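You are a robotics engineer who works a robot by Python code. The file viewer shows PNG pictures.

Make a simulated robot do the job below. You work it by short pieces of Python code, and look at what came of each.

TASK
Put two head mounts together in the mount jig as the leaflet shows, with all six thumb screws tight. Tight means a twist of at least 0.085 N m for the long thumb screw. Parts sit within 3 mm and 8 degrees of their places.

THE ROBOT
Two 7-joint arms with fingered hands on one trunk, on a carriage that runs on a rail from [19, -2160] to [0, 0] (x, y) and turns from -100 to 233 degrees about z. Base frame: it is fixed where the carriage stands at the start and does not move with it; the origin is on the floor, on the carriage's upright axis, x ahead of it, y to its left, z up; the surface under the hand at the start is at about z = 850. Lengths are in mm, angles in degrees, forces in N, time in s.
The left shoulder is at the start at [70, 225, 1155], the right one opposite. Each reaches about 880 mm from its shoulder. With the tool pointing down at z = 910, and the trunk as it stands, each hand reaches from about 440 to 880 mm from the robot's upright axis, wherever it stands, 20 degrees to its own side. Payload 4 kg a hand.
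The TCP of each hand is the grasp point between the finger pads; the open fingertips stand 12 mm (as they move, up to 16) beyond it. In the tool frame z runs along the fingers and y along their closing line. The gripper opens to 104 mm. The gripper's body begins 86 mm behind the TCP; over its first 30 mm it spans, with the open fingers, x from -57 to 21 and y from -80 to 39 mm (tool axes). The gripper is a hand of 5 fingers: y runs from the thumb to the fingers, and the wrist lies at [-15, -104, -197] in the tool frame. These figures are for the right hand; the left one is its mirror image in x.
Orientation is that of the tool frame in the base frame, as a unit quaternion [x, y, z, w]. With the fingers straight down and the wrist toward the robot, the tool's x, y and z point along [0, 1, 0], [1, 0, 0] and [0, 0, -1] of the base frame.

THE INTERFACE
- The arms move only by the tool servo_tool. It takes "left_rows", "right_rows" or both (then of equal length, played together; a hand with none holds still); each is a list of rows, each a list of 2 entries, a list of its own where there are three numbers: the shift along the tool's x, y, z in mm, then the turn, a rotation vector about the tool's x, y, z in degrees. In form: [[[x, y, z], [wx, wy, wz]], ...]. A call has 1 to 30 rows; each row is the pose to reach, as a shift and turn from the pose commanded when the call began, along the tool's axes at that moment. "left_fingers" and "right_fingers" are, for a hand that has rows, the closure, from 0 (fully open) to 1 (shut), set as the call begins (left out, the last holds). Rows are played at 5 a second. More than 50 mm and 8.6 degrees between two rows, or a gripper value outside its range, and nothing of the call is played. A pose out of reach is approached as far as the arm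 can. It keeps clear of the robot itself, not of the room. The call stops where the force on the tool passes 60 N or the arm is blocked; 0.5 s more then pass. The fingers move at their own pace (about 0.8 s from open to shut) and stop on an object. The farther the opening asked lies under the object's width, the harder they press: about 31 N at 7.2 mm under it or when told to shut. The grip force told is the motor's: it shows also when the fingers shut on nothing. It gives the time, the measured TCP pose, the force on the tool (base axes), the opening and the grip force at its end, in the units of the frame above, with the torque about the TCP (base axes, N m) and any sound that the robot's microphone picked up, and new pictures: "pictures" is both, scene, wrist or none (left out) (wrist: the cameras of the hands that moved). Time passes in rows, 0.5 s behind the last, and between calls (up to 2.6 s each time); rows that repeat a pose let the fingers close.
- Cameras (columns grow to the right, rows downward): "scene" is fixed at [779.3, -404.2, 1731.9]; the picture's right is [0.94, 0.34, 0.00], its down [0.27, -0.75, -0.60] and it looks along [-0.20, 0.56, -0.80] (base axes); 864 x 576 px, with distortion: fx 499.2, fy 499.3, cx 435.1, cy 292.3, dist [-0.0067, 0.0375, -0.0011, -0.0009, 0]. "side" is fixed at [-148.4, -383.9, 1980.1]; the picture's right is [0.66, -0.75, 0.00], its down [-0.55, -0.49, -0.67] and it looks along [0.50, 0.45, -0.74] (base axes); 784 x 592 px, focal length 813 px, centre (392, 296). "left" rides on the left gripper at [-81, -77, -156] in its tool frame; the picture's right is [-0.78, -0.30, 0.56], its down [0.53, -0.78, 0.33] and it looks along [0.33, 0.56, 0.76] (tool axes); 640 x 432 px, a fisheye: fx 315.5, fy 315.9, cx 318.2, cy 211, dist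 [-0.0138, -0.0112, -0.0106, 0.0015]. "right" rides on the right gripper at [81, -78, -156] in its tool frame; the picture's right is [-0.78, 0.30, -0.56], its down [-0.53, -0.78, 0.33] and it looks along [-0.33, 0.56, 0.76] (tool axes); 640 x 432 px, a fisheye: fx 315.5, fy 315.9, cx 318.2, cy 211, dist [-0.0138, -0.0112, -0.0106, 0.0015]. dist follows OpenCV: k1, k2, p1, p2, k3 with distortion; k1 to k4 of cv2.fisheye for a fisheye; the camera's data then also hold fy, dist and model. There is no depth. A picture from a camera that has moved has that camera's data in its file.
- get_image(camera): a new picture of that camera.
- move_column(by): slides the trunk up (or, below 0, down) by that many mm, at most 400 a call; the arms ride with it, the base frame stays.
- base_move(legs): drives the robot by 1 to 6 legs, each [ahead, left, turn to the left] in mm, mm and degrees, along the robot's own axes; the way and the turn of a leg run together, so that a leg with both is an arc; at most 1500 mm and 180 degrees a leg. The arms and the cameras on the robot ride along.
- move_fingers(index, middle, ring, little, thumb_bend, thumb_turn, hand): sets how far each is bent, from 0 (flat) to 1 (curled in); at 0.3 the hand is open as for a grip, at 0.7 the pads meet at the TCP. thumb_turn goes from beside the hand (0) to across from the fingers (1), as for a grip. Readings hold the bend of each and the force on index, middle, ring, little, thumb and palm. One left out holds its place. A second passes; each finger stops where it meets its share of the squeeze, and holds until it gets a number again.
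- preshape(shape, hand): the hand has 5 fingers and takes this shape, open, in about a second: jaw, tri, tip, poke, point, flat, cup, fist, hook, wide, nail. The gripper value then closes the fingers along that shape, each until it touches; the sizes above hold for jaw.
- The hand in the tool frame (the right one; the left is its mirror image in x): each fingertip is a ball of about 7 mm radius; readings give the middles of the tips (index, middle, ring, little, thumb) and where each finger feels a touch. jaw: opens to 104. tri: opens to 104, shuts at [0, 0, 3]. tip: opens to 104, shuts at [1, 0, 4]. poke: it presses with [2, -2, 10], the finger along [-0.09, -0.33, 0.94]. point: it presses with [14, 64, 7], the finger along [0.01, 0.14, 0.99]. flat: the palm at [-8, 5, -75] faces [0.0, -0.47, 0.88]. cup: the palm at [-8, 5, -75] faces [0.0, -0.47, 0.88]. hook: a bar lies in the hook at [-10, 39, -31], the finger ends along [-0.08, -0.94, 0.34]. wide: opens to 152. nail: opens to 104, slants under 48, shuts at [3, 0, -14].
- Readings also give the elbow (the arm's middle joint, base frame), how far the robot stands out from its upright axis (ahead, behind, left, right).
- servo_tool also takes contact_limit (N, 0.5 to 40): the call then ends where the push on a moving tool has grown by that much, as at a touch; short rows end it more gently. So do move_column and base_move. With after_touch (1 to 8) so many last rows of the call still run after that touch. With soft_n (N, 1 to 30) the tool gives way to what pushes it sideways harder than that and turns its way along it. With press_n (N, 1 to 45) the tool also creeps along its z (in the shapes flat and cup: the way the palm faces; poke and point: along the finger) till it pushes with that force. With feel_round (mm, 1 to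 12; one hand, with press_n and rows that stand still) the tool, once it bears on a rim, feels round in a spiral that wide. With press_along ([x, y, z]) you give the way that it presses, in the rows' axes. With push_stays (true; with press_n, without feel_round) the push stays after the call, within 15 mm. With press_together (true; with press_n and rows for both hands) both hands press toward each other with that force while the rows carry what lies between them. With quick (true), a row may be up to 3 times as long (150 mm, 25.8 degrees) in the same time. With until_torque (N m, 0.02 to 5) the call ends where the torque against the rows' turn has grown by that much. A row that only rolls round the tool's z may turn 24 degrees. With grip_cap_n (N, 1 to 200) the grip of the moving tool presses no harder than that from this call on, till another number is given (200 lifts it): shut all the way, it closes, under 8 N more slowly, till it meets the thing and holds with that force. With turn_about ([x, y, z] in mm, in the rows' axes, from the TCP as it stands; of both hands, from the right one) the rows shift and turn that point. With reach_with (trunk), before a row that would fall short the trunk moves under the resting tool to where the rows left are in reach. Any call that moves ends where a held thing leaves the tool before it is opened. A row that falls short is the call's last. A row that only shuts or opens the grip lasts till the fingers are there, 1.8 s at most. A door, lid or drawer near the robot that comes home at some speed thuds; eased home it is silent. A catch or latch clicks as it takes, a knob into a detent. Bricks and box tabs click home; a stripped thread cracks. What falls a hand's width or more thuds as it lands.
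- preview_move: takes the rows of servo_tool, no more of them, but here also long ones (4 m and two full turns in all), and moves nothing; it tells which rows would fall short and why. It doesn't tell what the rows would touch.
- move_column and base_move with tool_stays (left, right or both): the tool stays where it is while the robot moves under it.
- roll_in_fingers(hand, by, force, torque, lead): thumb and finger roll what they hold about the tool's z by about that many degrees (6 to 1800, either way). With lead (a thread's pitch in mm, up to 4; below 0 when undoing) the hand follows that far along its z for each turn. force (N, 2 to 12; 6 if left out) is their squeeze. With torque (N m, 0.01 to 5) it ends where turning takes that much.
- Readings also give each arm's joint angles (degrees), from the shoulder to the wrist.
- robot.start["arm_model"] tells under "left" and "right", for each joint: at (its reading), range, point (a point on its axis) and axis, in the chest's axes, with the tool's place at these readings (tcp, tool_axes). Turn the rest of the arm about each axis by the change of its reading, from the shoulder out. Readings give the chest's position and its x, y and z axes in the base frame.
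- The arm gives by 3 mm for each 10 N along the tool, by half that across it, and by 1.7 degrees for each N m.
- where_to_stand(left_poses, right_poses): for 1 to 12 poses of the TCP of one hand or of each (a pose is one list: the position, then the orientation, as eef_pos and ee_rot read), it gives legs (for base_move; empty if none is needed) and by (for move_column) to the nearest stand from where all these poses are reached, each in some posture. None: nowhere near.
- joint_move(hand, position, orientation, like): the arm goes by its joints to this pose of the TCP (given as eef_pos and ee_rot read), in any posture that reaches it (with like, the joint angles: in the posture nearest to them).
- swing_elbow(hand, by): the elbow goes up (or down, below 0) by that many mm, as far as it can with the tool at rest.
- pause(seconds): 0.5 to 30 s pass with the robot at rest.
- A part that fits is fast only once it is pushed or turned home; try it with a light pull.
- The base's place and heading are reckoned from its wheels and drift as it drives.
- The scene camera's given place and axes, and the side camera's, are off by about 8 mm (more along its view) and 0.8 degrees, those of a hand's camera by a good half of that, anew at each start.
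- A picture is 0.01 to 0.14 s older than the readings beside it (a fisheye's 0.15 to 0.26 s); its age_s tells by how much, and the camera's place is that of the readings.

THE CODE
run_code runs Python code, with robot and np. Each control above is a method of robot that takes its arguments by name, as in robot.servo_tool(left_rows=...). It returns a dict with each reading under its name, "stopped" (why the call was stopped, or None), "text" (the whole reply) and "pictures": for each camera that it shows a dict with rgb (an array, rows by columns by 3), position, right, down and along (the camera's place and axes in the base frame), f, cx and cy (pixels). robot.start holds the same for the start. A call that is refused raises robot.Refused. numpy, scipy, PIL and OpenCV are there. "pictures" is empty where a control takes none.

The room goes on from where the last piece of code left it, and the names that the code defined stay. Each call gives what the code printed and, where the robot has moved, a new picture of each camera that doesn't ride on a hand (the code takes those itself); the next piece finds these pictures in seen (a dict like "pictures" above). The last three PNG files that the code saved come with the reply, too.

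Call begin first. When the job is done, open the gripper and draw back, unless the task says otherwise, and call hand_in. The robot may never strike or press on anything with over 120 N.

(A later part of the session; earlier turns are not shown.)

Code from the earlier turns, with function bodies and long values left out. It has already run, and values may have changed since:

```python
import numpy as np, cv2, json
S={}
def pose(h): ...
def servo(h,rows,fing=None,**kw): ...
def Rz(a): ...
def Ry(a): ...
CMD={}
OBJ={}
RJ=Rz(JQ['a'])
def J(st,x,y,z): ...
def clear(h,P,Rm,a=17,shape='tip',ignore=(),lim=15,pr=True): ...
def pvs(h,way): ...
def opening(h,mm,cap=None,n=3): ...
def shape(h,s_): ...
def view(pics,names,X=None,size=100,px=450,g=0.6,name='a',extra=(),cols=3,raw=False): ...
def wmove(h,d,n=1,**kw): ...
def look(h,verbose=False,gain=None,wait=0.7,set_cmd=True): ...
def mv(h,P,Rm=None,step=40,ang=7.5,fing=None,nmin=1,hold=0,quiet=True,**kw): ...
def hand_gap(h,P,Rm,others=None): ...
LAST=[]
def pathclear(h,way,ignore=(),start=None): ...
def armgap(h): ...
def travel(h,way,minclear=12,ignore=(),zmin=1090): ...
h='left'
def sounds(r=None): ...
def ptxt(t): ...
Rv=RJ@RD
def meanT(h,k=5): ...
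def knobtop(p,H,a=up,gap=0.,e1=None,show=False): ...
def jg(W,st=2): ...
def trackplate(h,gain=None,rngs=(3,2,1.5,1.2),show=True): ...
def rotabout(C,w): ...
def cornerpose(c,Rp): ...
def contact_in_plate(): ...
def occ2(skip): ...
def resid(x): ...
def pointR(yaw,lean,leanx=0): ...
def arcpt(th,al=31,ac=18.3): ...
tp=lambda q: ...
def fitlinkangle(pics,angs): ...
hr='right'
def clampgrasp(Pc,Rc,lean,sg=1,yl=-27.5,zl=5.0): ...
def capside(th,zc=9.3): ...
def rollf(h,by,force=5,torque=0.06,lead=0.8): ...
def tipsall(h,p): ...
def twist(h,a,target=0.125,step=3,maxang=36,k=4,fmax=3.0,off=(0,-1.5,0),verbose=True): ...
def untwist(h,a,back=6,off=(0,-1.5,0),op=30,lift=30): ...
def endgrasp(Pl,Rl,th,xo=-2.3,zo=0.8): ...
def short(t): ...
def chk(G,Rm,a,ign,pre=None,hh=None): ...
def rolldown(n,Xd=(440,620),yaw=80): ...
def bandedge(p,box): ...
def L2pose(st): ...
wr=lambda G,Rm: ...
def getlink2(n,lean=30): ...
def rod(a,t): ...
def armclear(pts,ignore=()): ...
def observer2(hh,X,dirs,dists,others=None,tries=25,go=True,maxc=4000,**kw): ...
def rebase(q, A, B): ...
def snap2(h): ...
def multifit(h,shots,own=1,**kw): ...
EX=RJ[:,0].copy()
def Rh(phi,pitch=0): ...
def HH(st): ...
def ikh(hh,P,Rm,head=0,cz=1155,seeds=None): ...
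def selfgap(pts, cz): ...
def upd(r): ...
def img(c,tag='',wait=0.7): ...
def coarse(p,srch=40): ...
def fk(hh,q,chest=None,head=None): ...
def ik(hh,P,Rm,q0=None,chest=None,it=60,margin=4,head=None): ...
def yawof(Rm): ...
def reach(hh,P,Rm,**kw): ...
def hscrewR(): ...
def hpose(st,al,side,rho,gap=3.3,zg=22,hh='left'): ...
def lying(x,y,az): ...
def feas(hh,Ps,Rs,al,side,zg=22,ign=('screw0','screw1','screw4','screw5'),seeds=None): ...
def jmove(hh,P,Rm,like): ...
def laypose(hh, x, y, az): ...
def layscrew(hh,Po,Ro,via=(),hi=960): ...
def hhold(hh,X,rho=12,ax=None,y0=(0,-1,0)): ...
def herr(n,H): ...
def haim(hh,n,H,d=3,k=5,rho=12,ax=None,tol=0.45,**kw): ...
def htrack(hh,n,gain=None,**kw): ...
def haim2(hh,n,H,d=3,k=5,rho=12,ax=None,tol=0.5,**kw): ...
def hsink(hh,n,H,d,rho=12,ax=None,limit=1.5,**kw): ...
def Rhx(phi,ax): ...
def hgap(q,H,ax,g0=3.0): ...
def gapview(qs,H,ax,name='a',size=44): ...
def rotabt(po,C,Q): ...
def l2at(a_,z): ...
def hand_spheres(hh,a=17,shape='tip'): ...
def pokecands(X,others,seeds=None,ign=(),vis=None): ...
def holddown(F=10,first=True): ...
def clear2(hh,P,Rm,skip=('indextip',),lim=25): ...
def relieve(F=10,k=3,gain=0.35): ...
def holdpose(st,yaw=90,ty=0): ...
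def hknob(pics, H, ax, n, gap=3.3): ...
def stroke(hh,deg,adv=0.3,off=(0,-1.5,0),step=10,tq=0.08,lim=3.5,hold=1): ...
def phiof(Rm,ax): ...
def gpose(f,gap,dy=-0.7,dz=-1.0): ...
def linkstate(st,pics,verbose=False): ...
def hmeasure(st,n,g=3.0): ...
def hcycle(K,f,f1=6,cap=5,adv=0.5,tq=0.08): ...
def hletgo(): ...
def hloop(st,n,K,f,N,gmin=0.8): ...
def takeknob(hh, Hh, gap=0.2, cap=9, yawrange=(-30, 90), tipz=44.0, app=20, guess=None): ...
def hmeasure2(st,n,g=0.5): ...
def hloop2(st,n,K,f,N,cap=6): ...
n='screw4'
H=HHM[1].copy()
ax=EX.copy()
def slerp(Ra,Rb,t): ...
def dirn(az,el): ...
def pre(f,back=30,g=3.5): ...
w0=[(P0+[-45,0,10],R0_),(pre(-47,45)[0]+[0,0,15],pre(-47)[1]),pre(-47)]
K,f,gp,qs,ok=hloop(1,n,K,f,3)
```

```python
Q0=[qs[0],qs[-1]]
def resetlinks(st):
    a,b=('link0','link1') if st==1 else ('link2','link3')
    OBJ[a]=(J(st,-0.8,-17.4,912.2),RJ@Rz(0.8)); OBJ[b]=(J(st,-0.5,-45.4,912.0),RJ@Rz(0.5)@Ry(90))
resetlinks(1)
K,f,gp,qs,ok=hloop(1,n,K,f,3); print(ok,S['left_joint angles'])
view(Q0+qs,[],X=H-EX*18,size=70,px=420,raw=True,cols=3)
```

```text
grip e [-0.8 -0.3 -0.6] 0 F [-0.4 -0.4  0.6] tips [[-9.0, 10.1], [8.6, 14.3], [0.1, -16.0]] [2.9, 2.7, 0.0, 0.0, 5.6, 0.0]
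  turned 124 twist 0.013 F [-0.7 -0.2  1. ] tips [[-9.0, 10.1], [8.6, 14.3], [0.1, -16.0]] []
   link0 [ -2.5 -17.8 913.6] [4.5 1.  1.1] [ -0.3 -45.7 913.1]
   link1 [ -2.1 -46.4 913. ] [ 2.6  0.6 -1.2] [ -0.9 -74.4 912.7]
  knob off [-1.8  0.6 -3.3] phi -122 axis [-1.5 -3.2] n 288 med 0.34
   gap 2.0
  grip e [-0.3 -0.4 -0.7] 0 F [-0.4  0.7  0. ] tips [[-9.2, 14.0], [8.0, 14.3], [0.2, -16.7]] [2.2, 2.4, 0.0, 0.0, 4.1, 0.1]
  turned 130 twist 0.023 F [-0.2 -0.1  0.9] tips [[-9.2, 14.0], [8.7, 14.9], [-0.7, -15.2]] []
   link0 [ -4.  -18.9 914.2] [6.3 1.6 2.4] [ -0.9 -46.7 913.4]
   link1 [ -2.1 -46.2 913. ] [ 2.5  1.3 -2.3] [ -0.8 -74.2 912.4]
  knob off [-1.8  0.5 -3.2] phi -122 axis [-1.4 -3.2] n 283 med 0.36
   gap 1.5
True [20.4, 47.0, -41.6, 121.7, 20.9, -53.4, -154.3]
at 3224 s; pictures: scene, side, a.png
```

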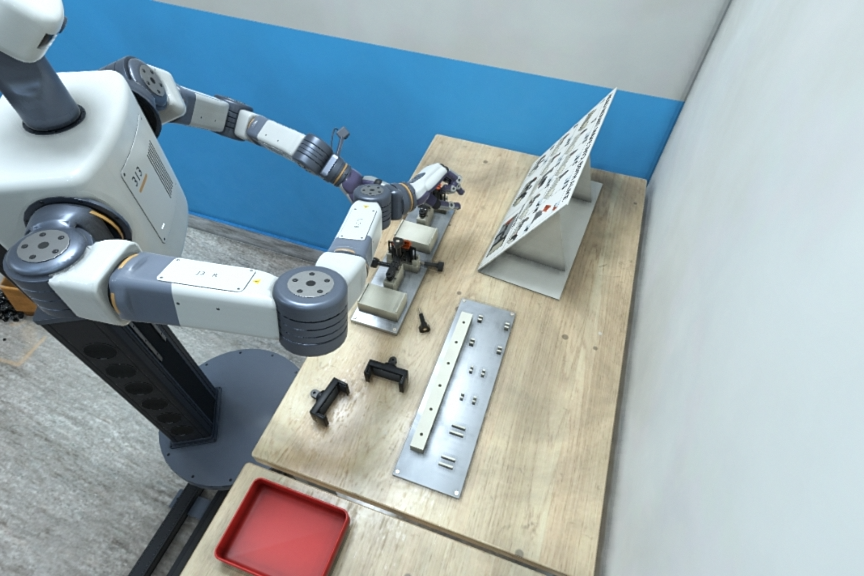

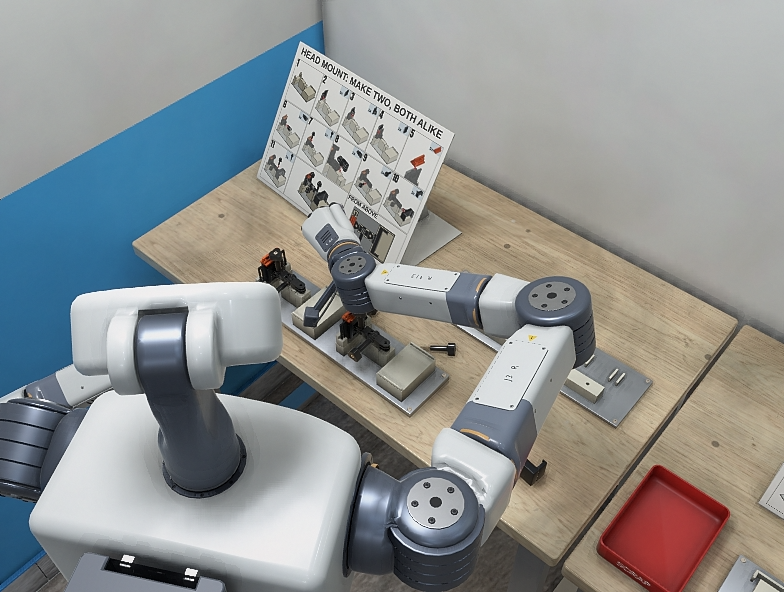

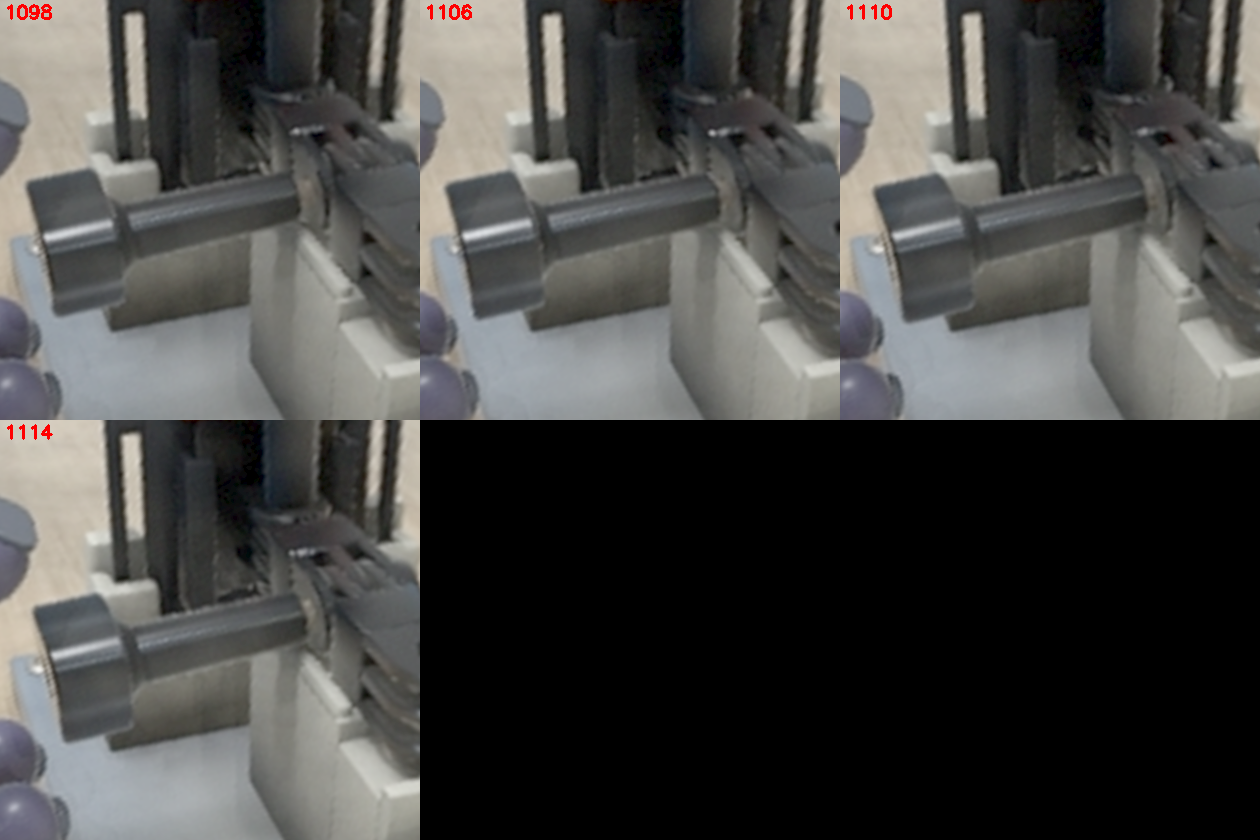

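```python
for i in range(2):
    resetlinks(1); K,f,gp,qs,ok=hloop(1,n,K,f,1); Q0+=qs
    if not ok: break
view(Q0[-3:],[],X=H-EX*18,size=70,px=420,raw=True,cols=3)
HOLE1=OBJ['screw3'][0].copy(); print(HOLE1,jg(HOLE1,1))
for la in (32,-88,92,152):
    Rm=Rz(la)@Rv; P=HOLE1+[0,0,44]; q,ne,pts=ik(hr,P,Rm,it=60); print(la,np.round(q),round(ne,1),armclear(pts),hand_gap(hr,P,Rm,[gpose(f_,1) for f_ in(-125,-90,-60,-30,0,30)]),clear(hr,P,Rm,17,pr=False,ignore=['screw3'],lim=25))
```

```text
grip e [ 1.2 -1.6 -0.2] 0 F [-0.3  1.  -0.7] tips [[-8.6, 14.6], [7.8, 13.0], [0.3, -15.4]] [2.8, 4.1, 0.0, 0.0, 4.3, 0.1]
  turned 130 twist 0.027 F [0.3 0.1 0.3] tips [[-8.6, 14.6], [9.1, 12.2], [0.3, -15.4]] []
   link0 [ -2.4 -18.5 914. ] [2.4 1.2 1. ] [ -1.2 -46.4 913.4]
   link1 [ -1.2 -45.8 912.7] [ 0.4  0.6 -1.6] [ -1.1 -73.8 912.4]
  knob off [-1.6  1.8 -3.2] phi -121 axis [-0.2 -3.1] n 290 med 0.36
   gap 0.9
  grip e [-1.   0.1 -0.5] 0 F [ 0.   0.1 -0.2] tips [[-9.1, 13.4], [9.3, 14.4], [0.2, -15.4]] [3.3, 2.5, 0.0, 0.0, 5.7, 0.1]
  turned 129 twist 0.050 F [-2.  -0.6  1.2] tips [[-9.1, 13.4], [9.3, 14.4], [0.2, -15.4]] []
   link0 [ -1.9 -17.8 913.6] [2.4 1.  1. ] [ -0.7 -45.7 913.1]
   link1 [ -0.8 -45.8 912.3] [-0.8 -0.1 -1.5] [ -1.2 -73.8 912.4]
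  knob off [-1.1  2.  -3.3] phi -116 axis [-0.1 -3.2] n 291 med 0.28
   gap 1.0
[481.008 442.217 919.3  ] [ -0.1 -16.9 919.3]
32 [ 86.  -7. -89.  63.  51. -76.  72.] 0.1 (138, 'screw2') 28.877156590671454 [(1.4, 'capB', 'indextip'), (9.4, 'plateB', 'indextip'), (17.4, 'padA', 'indextip'), (17.7, 'sliderB', 'indextip')]
-88 [  86.  -19.  -83.   36.   73. -111.  168.] 87.1 (145, 'screw2') 40.2773452731527 [(3.0, 'capB', 'thumbtip'), (10.2, 'plateB', 'thumbtip'), (18.2, 'padA', 'thumbtip'), (18.6, 'sliderB', 'thumbtip')]
92 [  96.   -1. -109.   57.  113.  -41.  -11.] 0.3 (138, 'screw2') 40.32792950424873 [(2.1, 'capB', 'indextip'), (9.4, 'plateB', 'indextip'), (17.4, 'padA', 'indextip'), (17.8, 'sliderB', 'indextip')]
152 [ 87. -19. -90.   6. -52. 101.  67.] 28.2 (139, 'screw2') 34.42956228598629 [(1.9, 'capB', 'indextip'), (9.4, 'plateB', 'indextip'), (17.6, 'padA', 'indextip'), (17.8, 'sliderB', 'indextip')]
at 3264 s; pictures: scene, side, a.png
```

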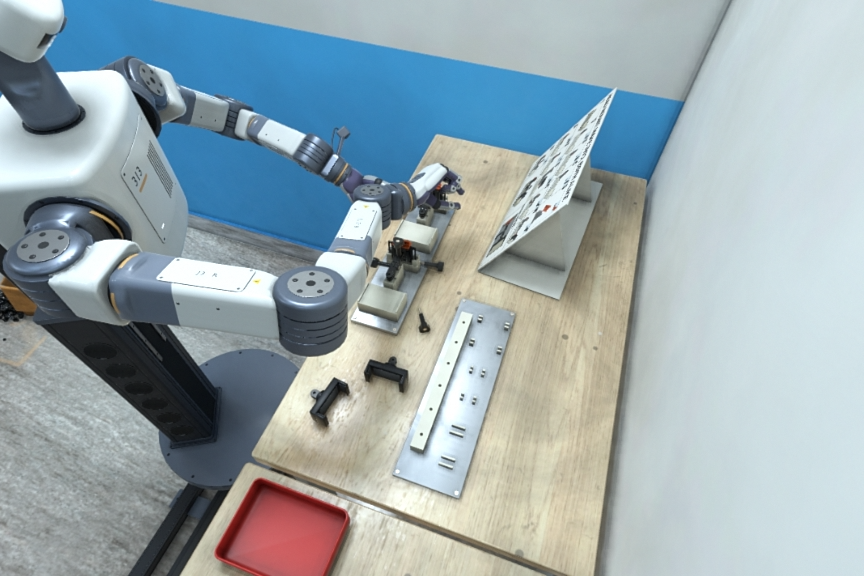

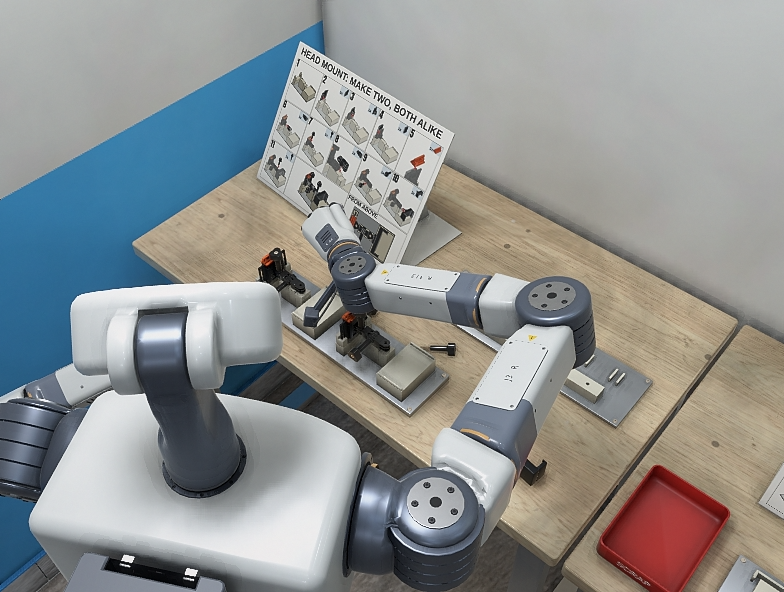

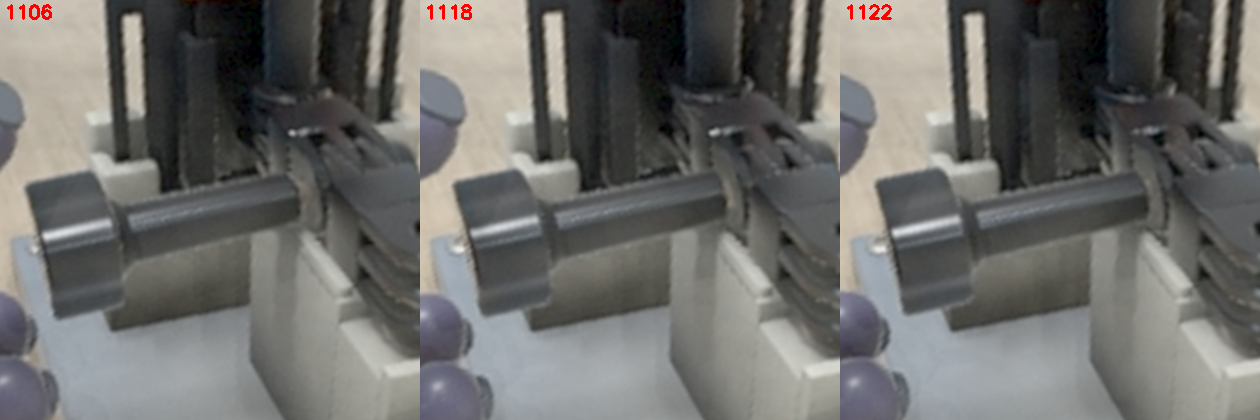

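```python
shape(hr,'tri'); opening(hr,34)
Rm=Rz(32)@Rv
way=[(CMD[hr][0]+[0,0,40],CMD[hr][1]),(np.array([520,400,1030.]),Rz(50)@Rv),(HOLE1+[0,0,90],Rm),(HOLE1+[0,0,72],Rm)]
print(pvs(hr,way+[(HOLE1+[0,0,44],Rm)]),pathclear(hr,way),[round(hand_gap(hr,*w_)) for w_ in way])
travel(hr,way,minclear=8,zmin=1120); print(S['right_joint angles'])
p=look(hr,gain=1); Kc,la=knobtop(p,HOLE1,gap=0.2); print(Kc-HOLE1,la); view([p],['screw3'],size=90,px=500,raw=True,cols=2)
```

```text
ok (17.4, 'screw3', 'middletip', [481.0, 442.0, 991.0]) [125, 114, 69, 55]
  at [481. 442. 991.] elbow [436.1, 55.2, 1204.5] clear (17.4, 'screw3', 'middletip') arm (168, 'screw2')
[92.3, -6.6, -93.9, 63.5, 59.0, -74.0, 72.7]
  knobtop centre [-0.  -0.2] lobe 29.0 r0 10.2 sc 0.151
[ 0.002 -0.2   43.4  ] 29.0
at 3274 s; pictures: scene, side, a.png
```

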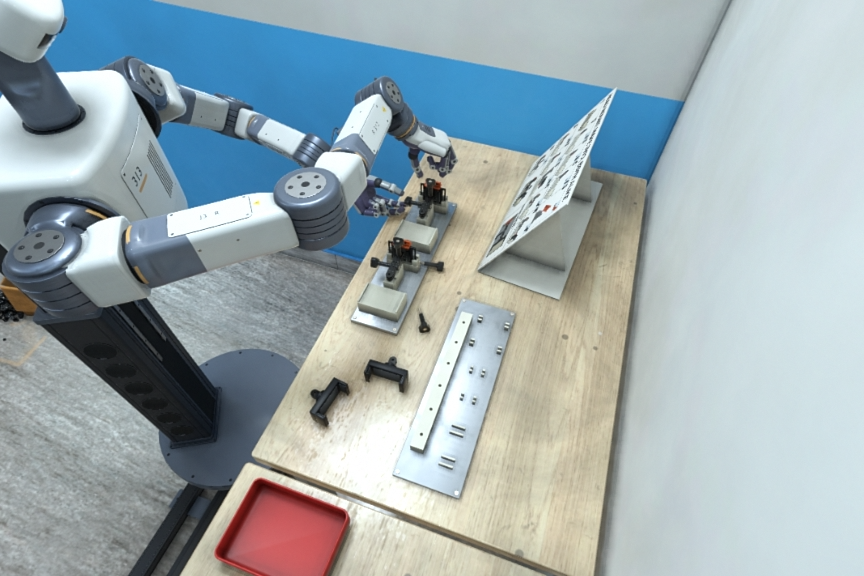

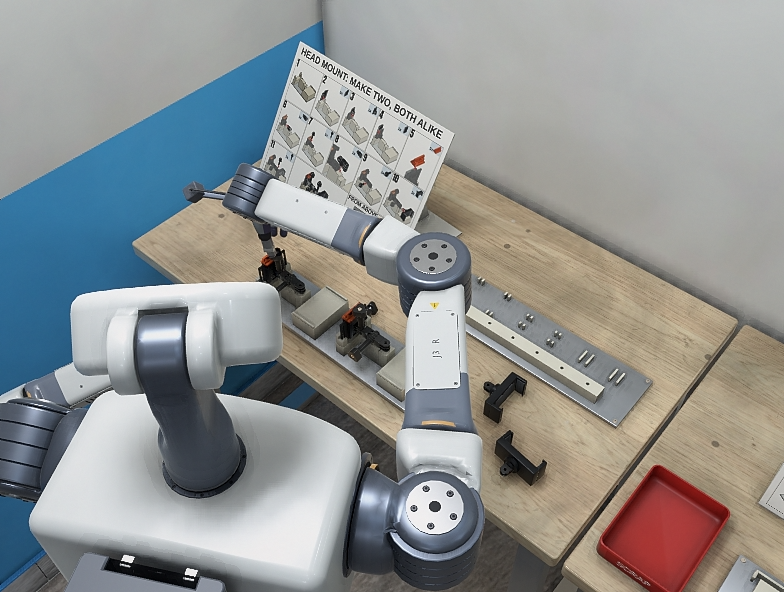

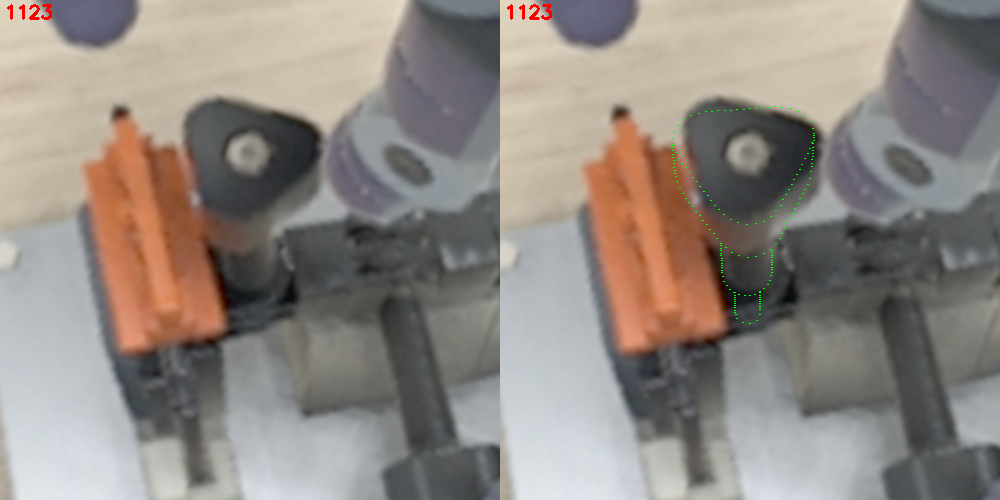

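```python
p,la=takeknob(hr,HOLE1,cap=9)
r=servo(hr,[[[0,0,0],[0,0,0]]]*6,press_n=3); print(sounds(r)); CMD[hr]=pose(hr); print(meanT(hr,4),S['right_finger forces'])
K,f=hmeasure2(1,n,1.0); view([LAST[1],LAST[0]],[n],X=H-EX*15,size=110,px=500,raw=True,cols=2)
```

```text
knobtop centre [-0.  -0.2] lobe 29.0 r0 10.2 sc 0.152
  fine 1 e [0.07 0.55 0.34] ea [-0.11 -0.12 -0.14] nm 831
  fine 1 e [-0.48 -0.15  0.03] ea [-0.11 -0.13 -0.13] nm 827
  cap 4 [ 0.003 -0.01   0.   ] [-0.3 -0.2 -0.3] [1.7, 2.1, 0.1, 0.0, 3.9, 0.0] [[8.6, 10.7, 4.1], [-8.8, 14.0, 3.8], [0.1, -16.7, 3.6]]
  cap 9 [0.027 0.007 0.02 ] [0.3 0.6 0.3] [5.0, 4.3, 0.1, 0.1, 8.6, 0.1] [[8.0, 10.3, 3.4], [-9.4, 12.9, 4.2], [0.7, -15.7, 3.4]]
[]
(array([0.028, 0.012, 0.005]), array([-0.025,  0.275,  3.45 ])) [5.4, 4.7, 0.1, 0.0, 9.1, 0.1]
  knob off [-1.8 -0.3  0.4] phi -120 axis [0.2 0.7] n 231 med 0.16
   right F [-0.28, 0.18, 3.42] [5.6, 4.7, 0.0, 0.1, 9.0, 0.0]
at 3291 s; pictures: scene, side, a.png
```

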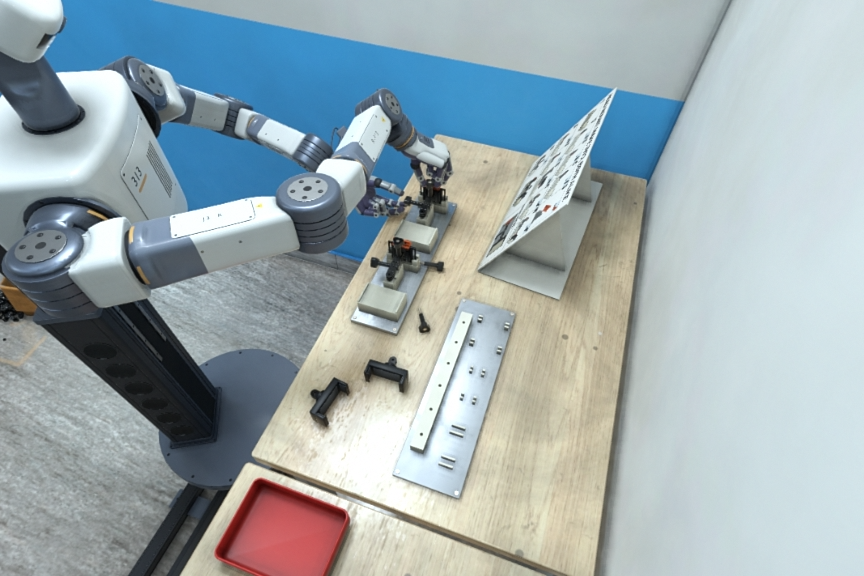

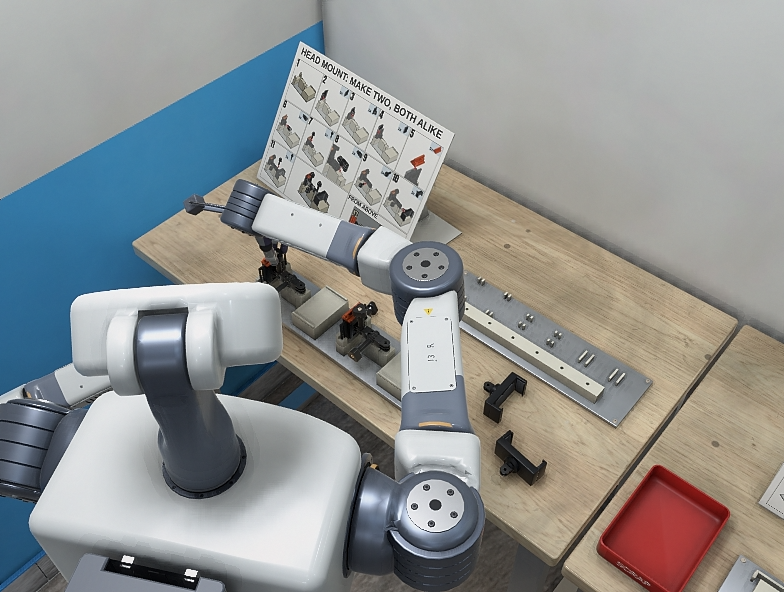

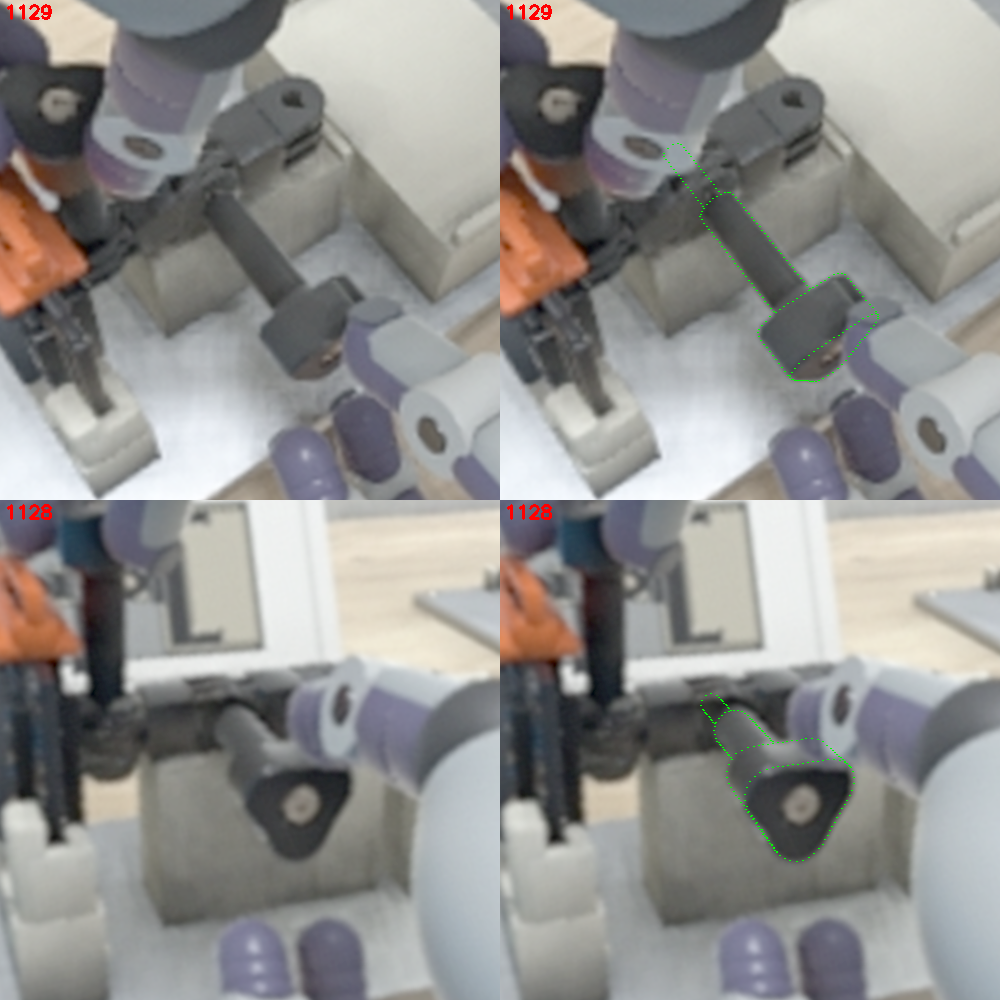

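```python
K,f,res=hloop2(1,n,K,f,3); print(res,S['left_joint angles'])
p=look(h,gain=1); q=look(hr,wait=0.5); view([q,p],[],X=H-EX*15,size=110,px=500,raw=True,cols=2)
```

```text
grip e [ 0.4 -0.1  1. ] 0 F [ 0.3 -0.2 -0.4] tips [[-10.0, 11.1], [10.2, 12.9], [-0.2, -15.7]] [3.9, 2.6, 0.0, 0.0, 6.6, 0.0]
  turned 128 twist 0.037 F [-0.2 -0.2  0.9] tips [[-9.1, 10.8], [8.1, 11.9], [0.0, -15.6]] []
  knob off [-1.6  0.5  0.4] phi -114 axis [1.  0.8] n 231 med 0.24
   right F [0.89, 0.05, 3.5] [5.7, 5.5, 0.1, 0.1, 9.7, 0.1]
  grip e [-0.8 -0.4 -0.4] 0 F [-0.4 -0.2 -0. ] tips [[-8.1, 12.6], [8.9, 14.2], [-0.2, -15.5]] [1.8, 3.9, 0.0, 0.0, 5.6, 0.1]
  turned 122 twist 0.023 F [ 0.7 -0.1  0.3] tips [[-8.8, 12.2], [9.0, 13.6], [-0.2, -15.5]] []
  knob off [-1.5  0.1  0.5] phi -118 axis [0.8 1.6] n 242 med 0.25
   right F [0.08, 0.06, 3.29] [5.9, 5.8, 0.0, 0.1, 9.0, 0.0]
  grip e [ 0.5  0.5 -1.4] 0 F [-0.9 -0.2  0. ] tips [[-9.0, 10.0], [9.8, 15.0], [0.1, -15.3]] [3.5, 2.2, 0.1, 0.1, 5.5, 0.1]
  turned 126 twist -0.010 F [-0.2 -0.3  1.1] tips [[-8.9, 8.8], [9.6, 14.8], [-0.5, -15.7]] []
  knob off [-0.8 -1.1  0.7] phi -118 axis [-0.2  1.6] n 235 med 0.29
   right F [-0.47, -0.15, 3.31] [5.8, 6.4, 0.0, 0.0, 9.0, 0.0]
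free [21.7, 47.8, -43.1, 121.4, 20.9, -52.8, -153.1]
at 3352 s; pictures: scene, side, a.png
```

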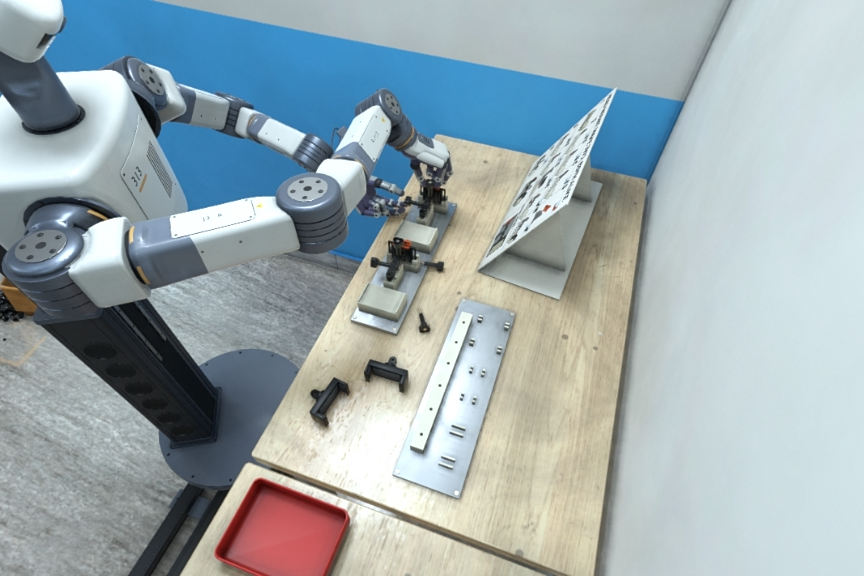

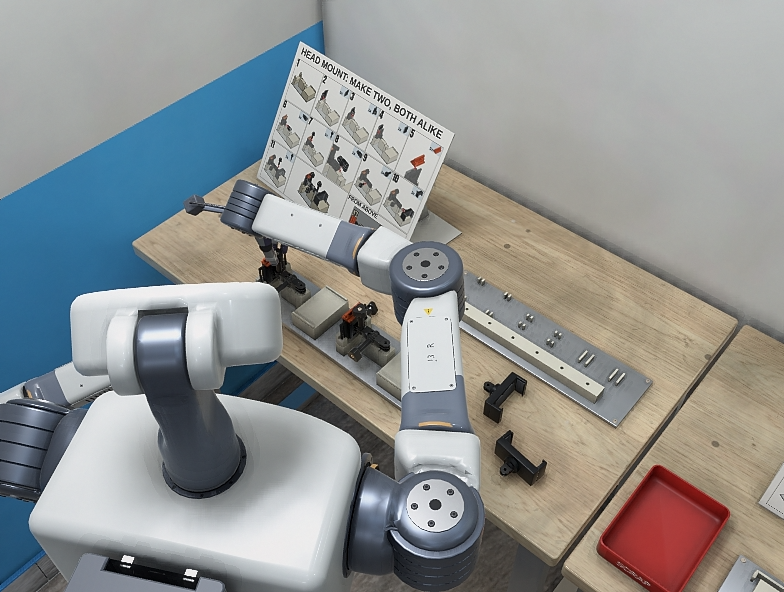

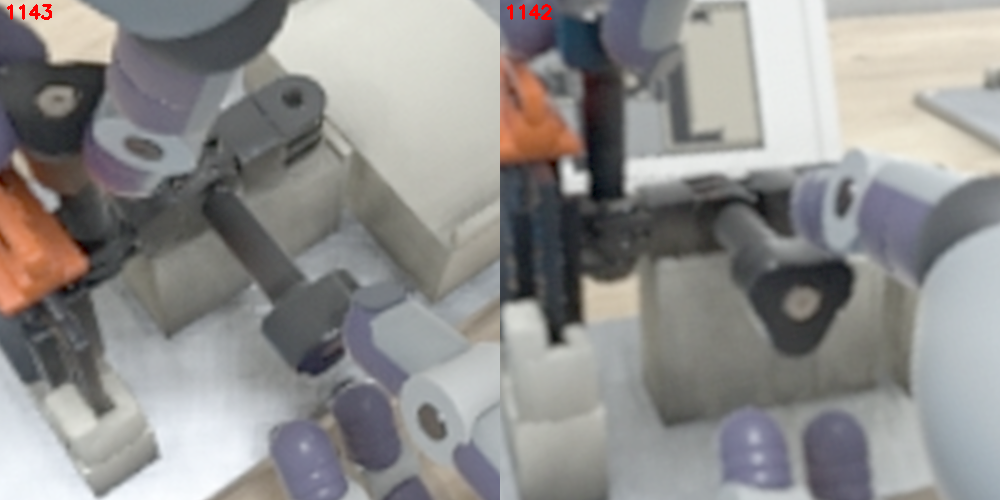

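```python
K,f,res=hloop2(1,n,K,f,4); print(res,S['left_joint angles'])
p=look(h,gain=1); q=look(hr,wait=0.5); view([q,p],[],X=H-EX*15,size=110,px=500,raw=True,cols=2)
```

```text
grip e [ 0.6 -0.5  0.2] 0 F [ 0.1  0.6 -0.1] tips [[-8.9, 11.1], [8.4, 13.9], [1.0, -16.4]] [2.6, 2.2, 0.1, 0.1, 4.3, 0.1]
  turned 126 twist 0.044 F [-0.8  0.1  1.4] tips [[-8.3, 11.4], [8.4, 13.9], [1.0, -16.4]] []
  knob off [-0.3 -1.6  0.7] phi -118 axis [-0.9  1.3] n 233 med 0.26
   right F [-0.19, 0.25, 2.83] [6.7, 7.5, 0.1, 0.0, 9.3, 0.0]
  grip e [ 0.1 -0.5  0.1] 0 F [0.2 0.3 0.6] tips [[-8.9, 12.4], [9.4, 12.7], [0.8, -15.5]] [3.0, 2.1, 0.1, 0.1, 4.9, 0.0]
  stop: stopped in row 10 (left hand): the torque grew by the amount asked; the commanded pose is now the measured one
  turned 84 twist 0.100 F [0.3 0.1 0.5] tips [[-9.1, 11.3], [9.4, 12.7], [-1.7, -15.9]] []
RESIST at phi -33 [0.24, 0.08, 2.47]
resist [14.9, 39.5, -23.1, 111.2, 65.8, -49.6, -165.2]
at 3387 s; pictures: scene, side, a.png
```

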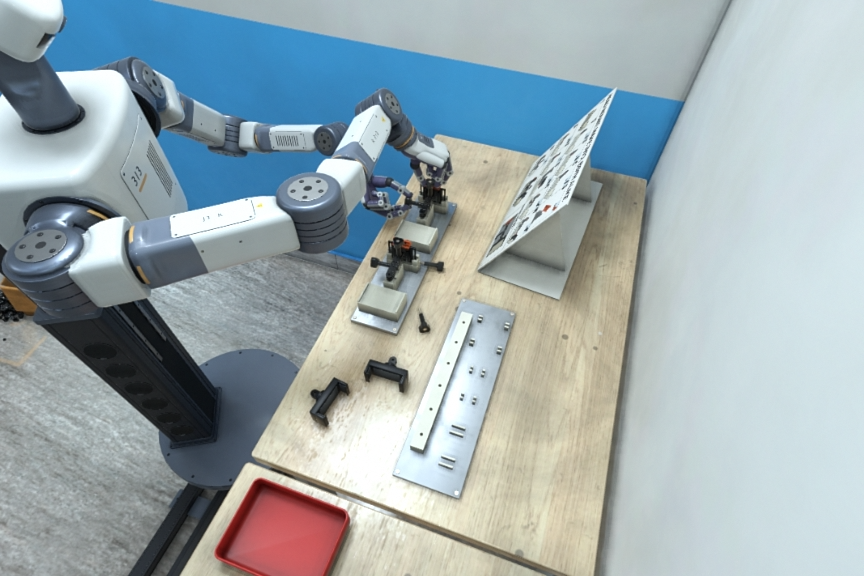

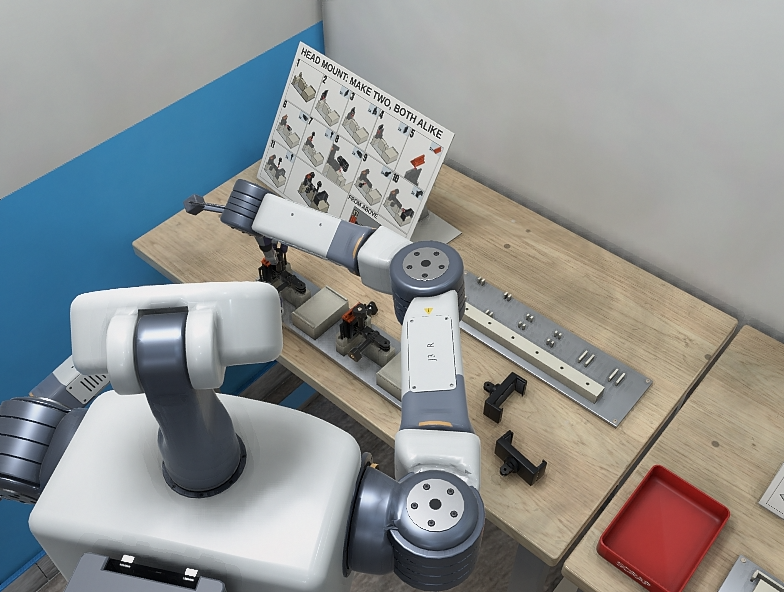

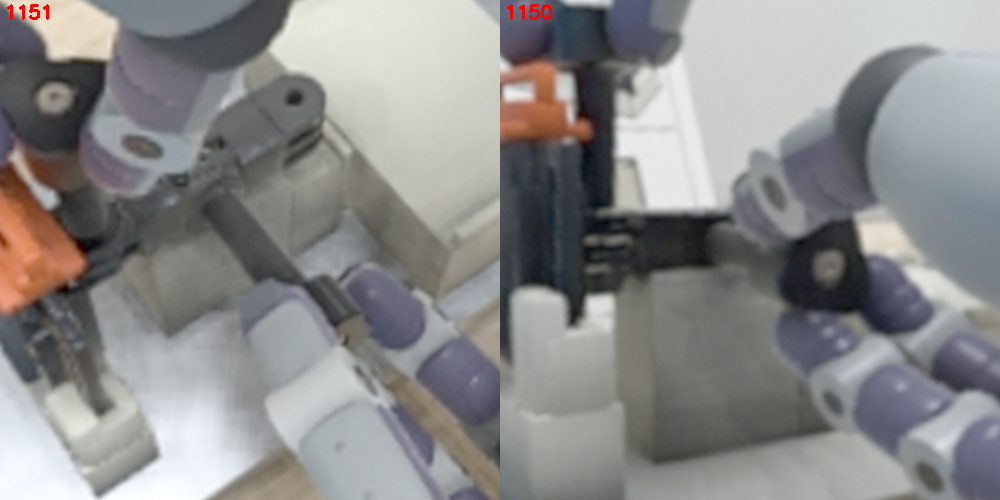

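```python
r=servo(h,[[[0,0,0],[0,0,0]]]*6,1.0,grip_cap_n=9); T,F=meanT(h,6); print(-T@ax,F,S['left_finger forces'],S['right_mean force'])
t,ang=twist(h,-ax,target=0.145,step=3,maxang=30); print(t,ang,S['right_mean force'])
p=look(h,gain=1); q=look(hr,wait=0.5); view([q,p],[],X=H-EX*15,size=110,px=500,raw=True,cols=2)
```

```text
0.10831514695588536 [ 0.    -0.083  0.067] [4.6, 9.3, 0.0, 0.1, 10.3, 0.1] [-0.32, 0.07, 2.87]
  ang 3 twist 0.149 T [-0.15 -0.01 -0.02] F [-0.9 -0.2  0. ] ff 4.9 9.8 10.8 tips [[-9.2, 11.3], [9.4, 12.7], [-1.7, -15.0]] []
0.1492679879586502 3 [0.09, -0.2, 4.04]
at 3399 s; pictures: scene, side, a.png
```

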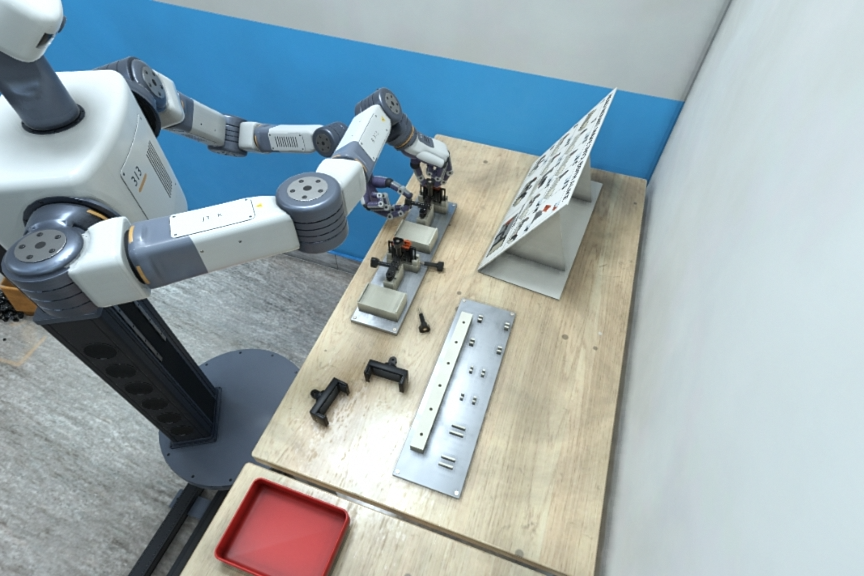

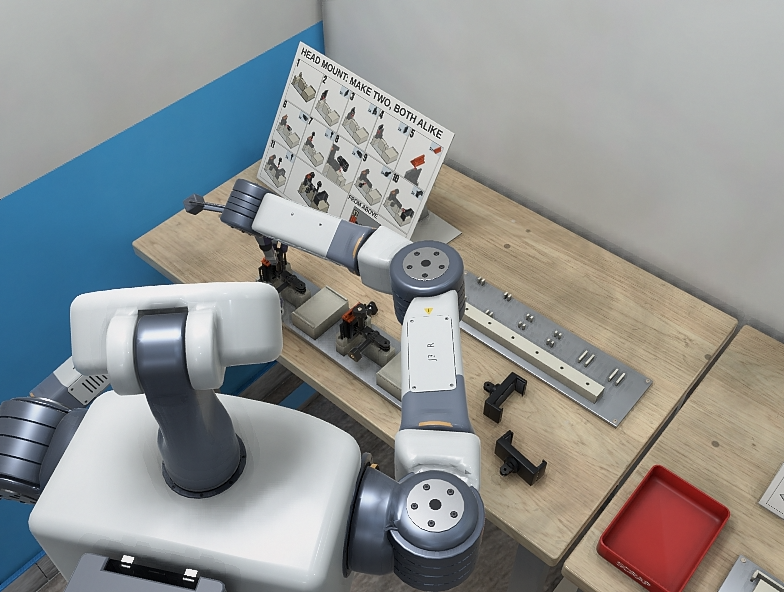

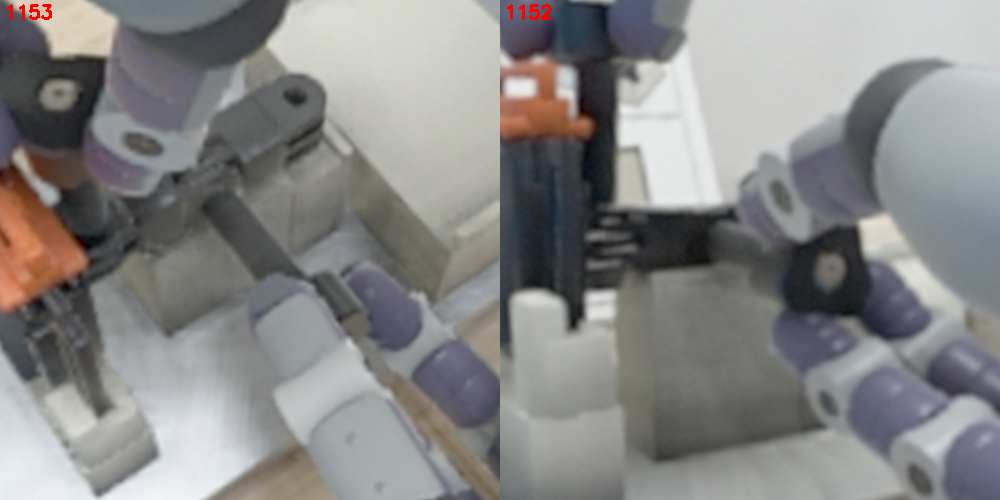

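```python
untwist(h,-ax,back=8,op=34,lift=22); T,F=meanT(h,10); print('zero',-T@ax,F)
wmove(hr,[0,0,0.9],2); print(meanT(hr,3)); opening(hr,S['right_opening']+5,n=3); r=opening(hr,34,n=4); print(S['right_finger forces'],sounds(r)); r=wmove(hr,[0,0,30],4); print(sounds(r))
resetlinks(1); K,f,gp=hmeasure(1,n,0.3); view([LAST[1],LAST[0]],[n,'link0','link1'],X=H-EX*8,size=120,px=520,raw=True,cols=2)
```

```text
eased: twist 0.093 [ 0.   0.2 -0. ]
  open 35.6 [0.0, 0.0, 0.1, 0.0, 0.0, 0.0] []
[]
zero 0.0010255864309282844 [-0.01  0.    0.18]
(array([ 0.017, -0.033, -0.003]), array([0.033, 0.167, 0.233]))
[0.0, 0.0, 0.1, 0.0, 0.0, 0.0] []
[]
   link0 [ -1.  -20.  911.9] [ 2.4 -1.4  3.9] [  0.1 -47.9 912.6]
   link1 [  0.2 -46.7 911.5] [ 0.7 -0.7  0.2] [  0.5 -74.7 911.9]
  knob off [-0.4 -1.6 -2.4] phi -52 axis [-0.1 -0.7] n 286 med 0.21
   gap 1.1
at 3418 s; pictures: scene, side, a.png
```

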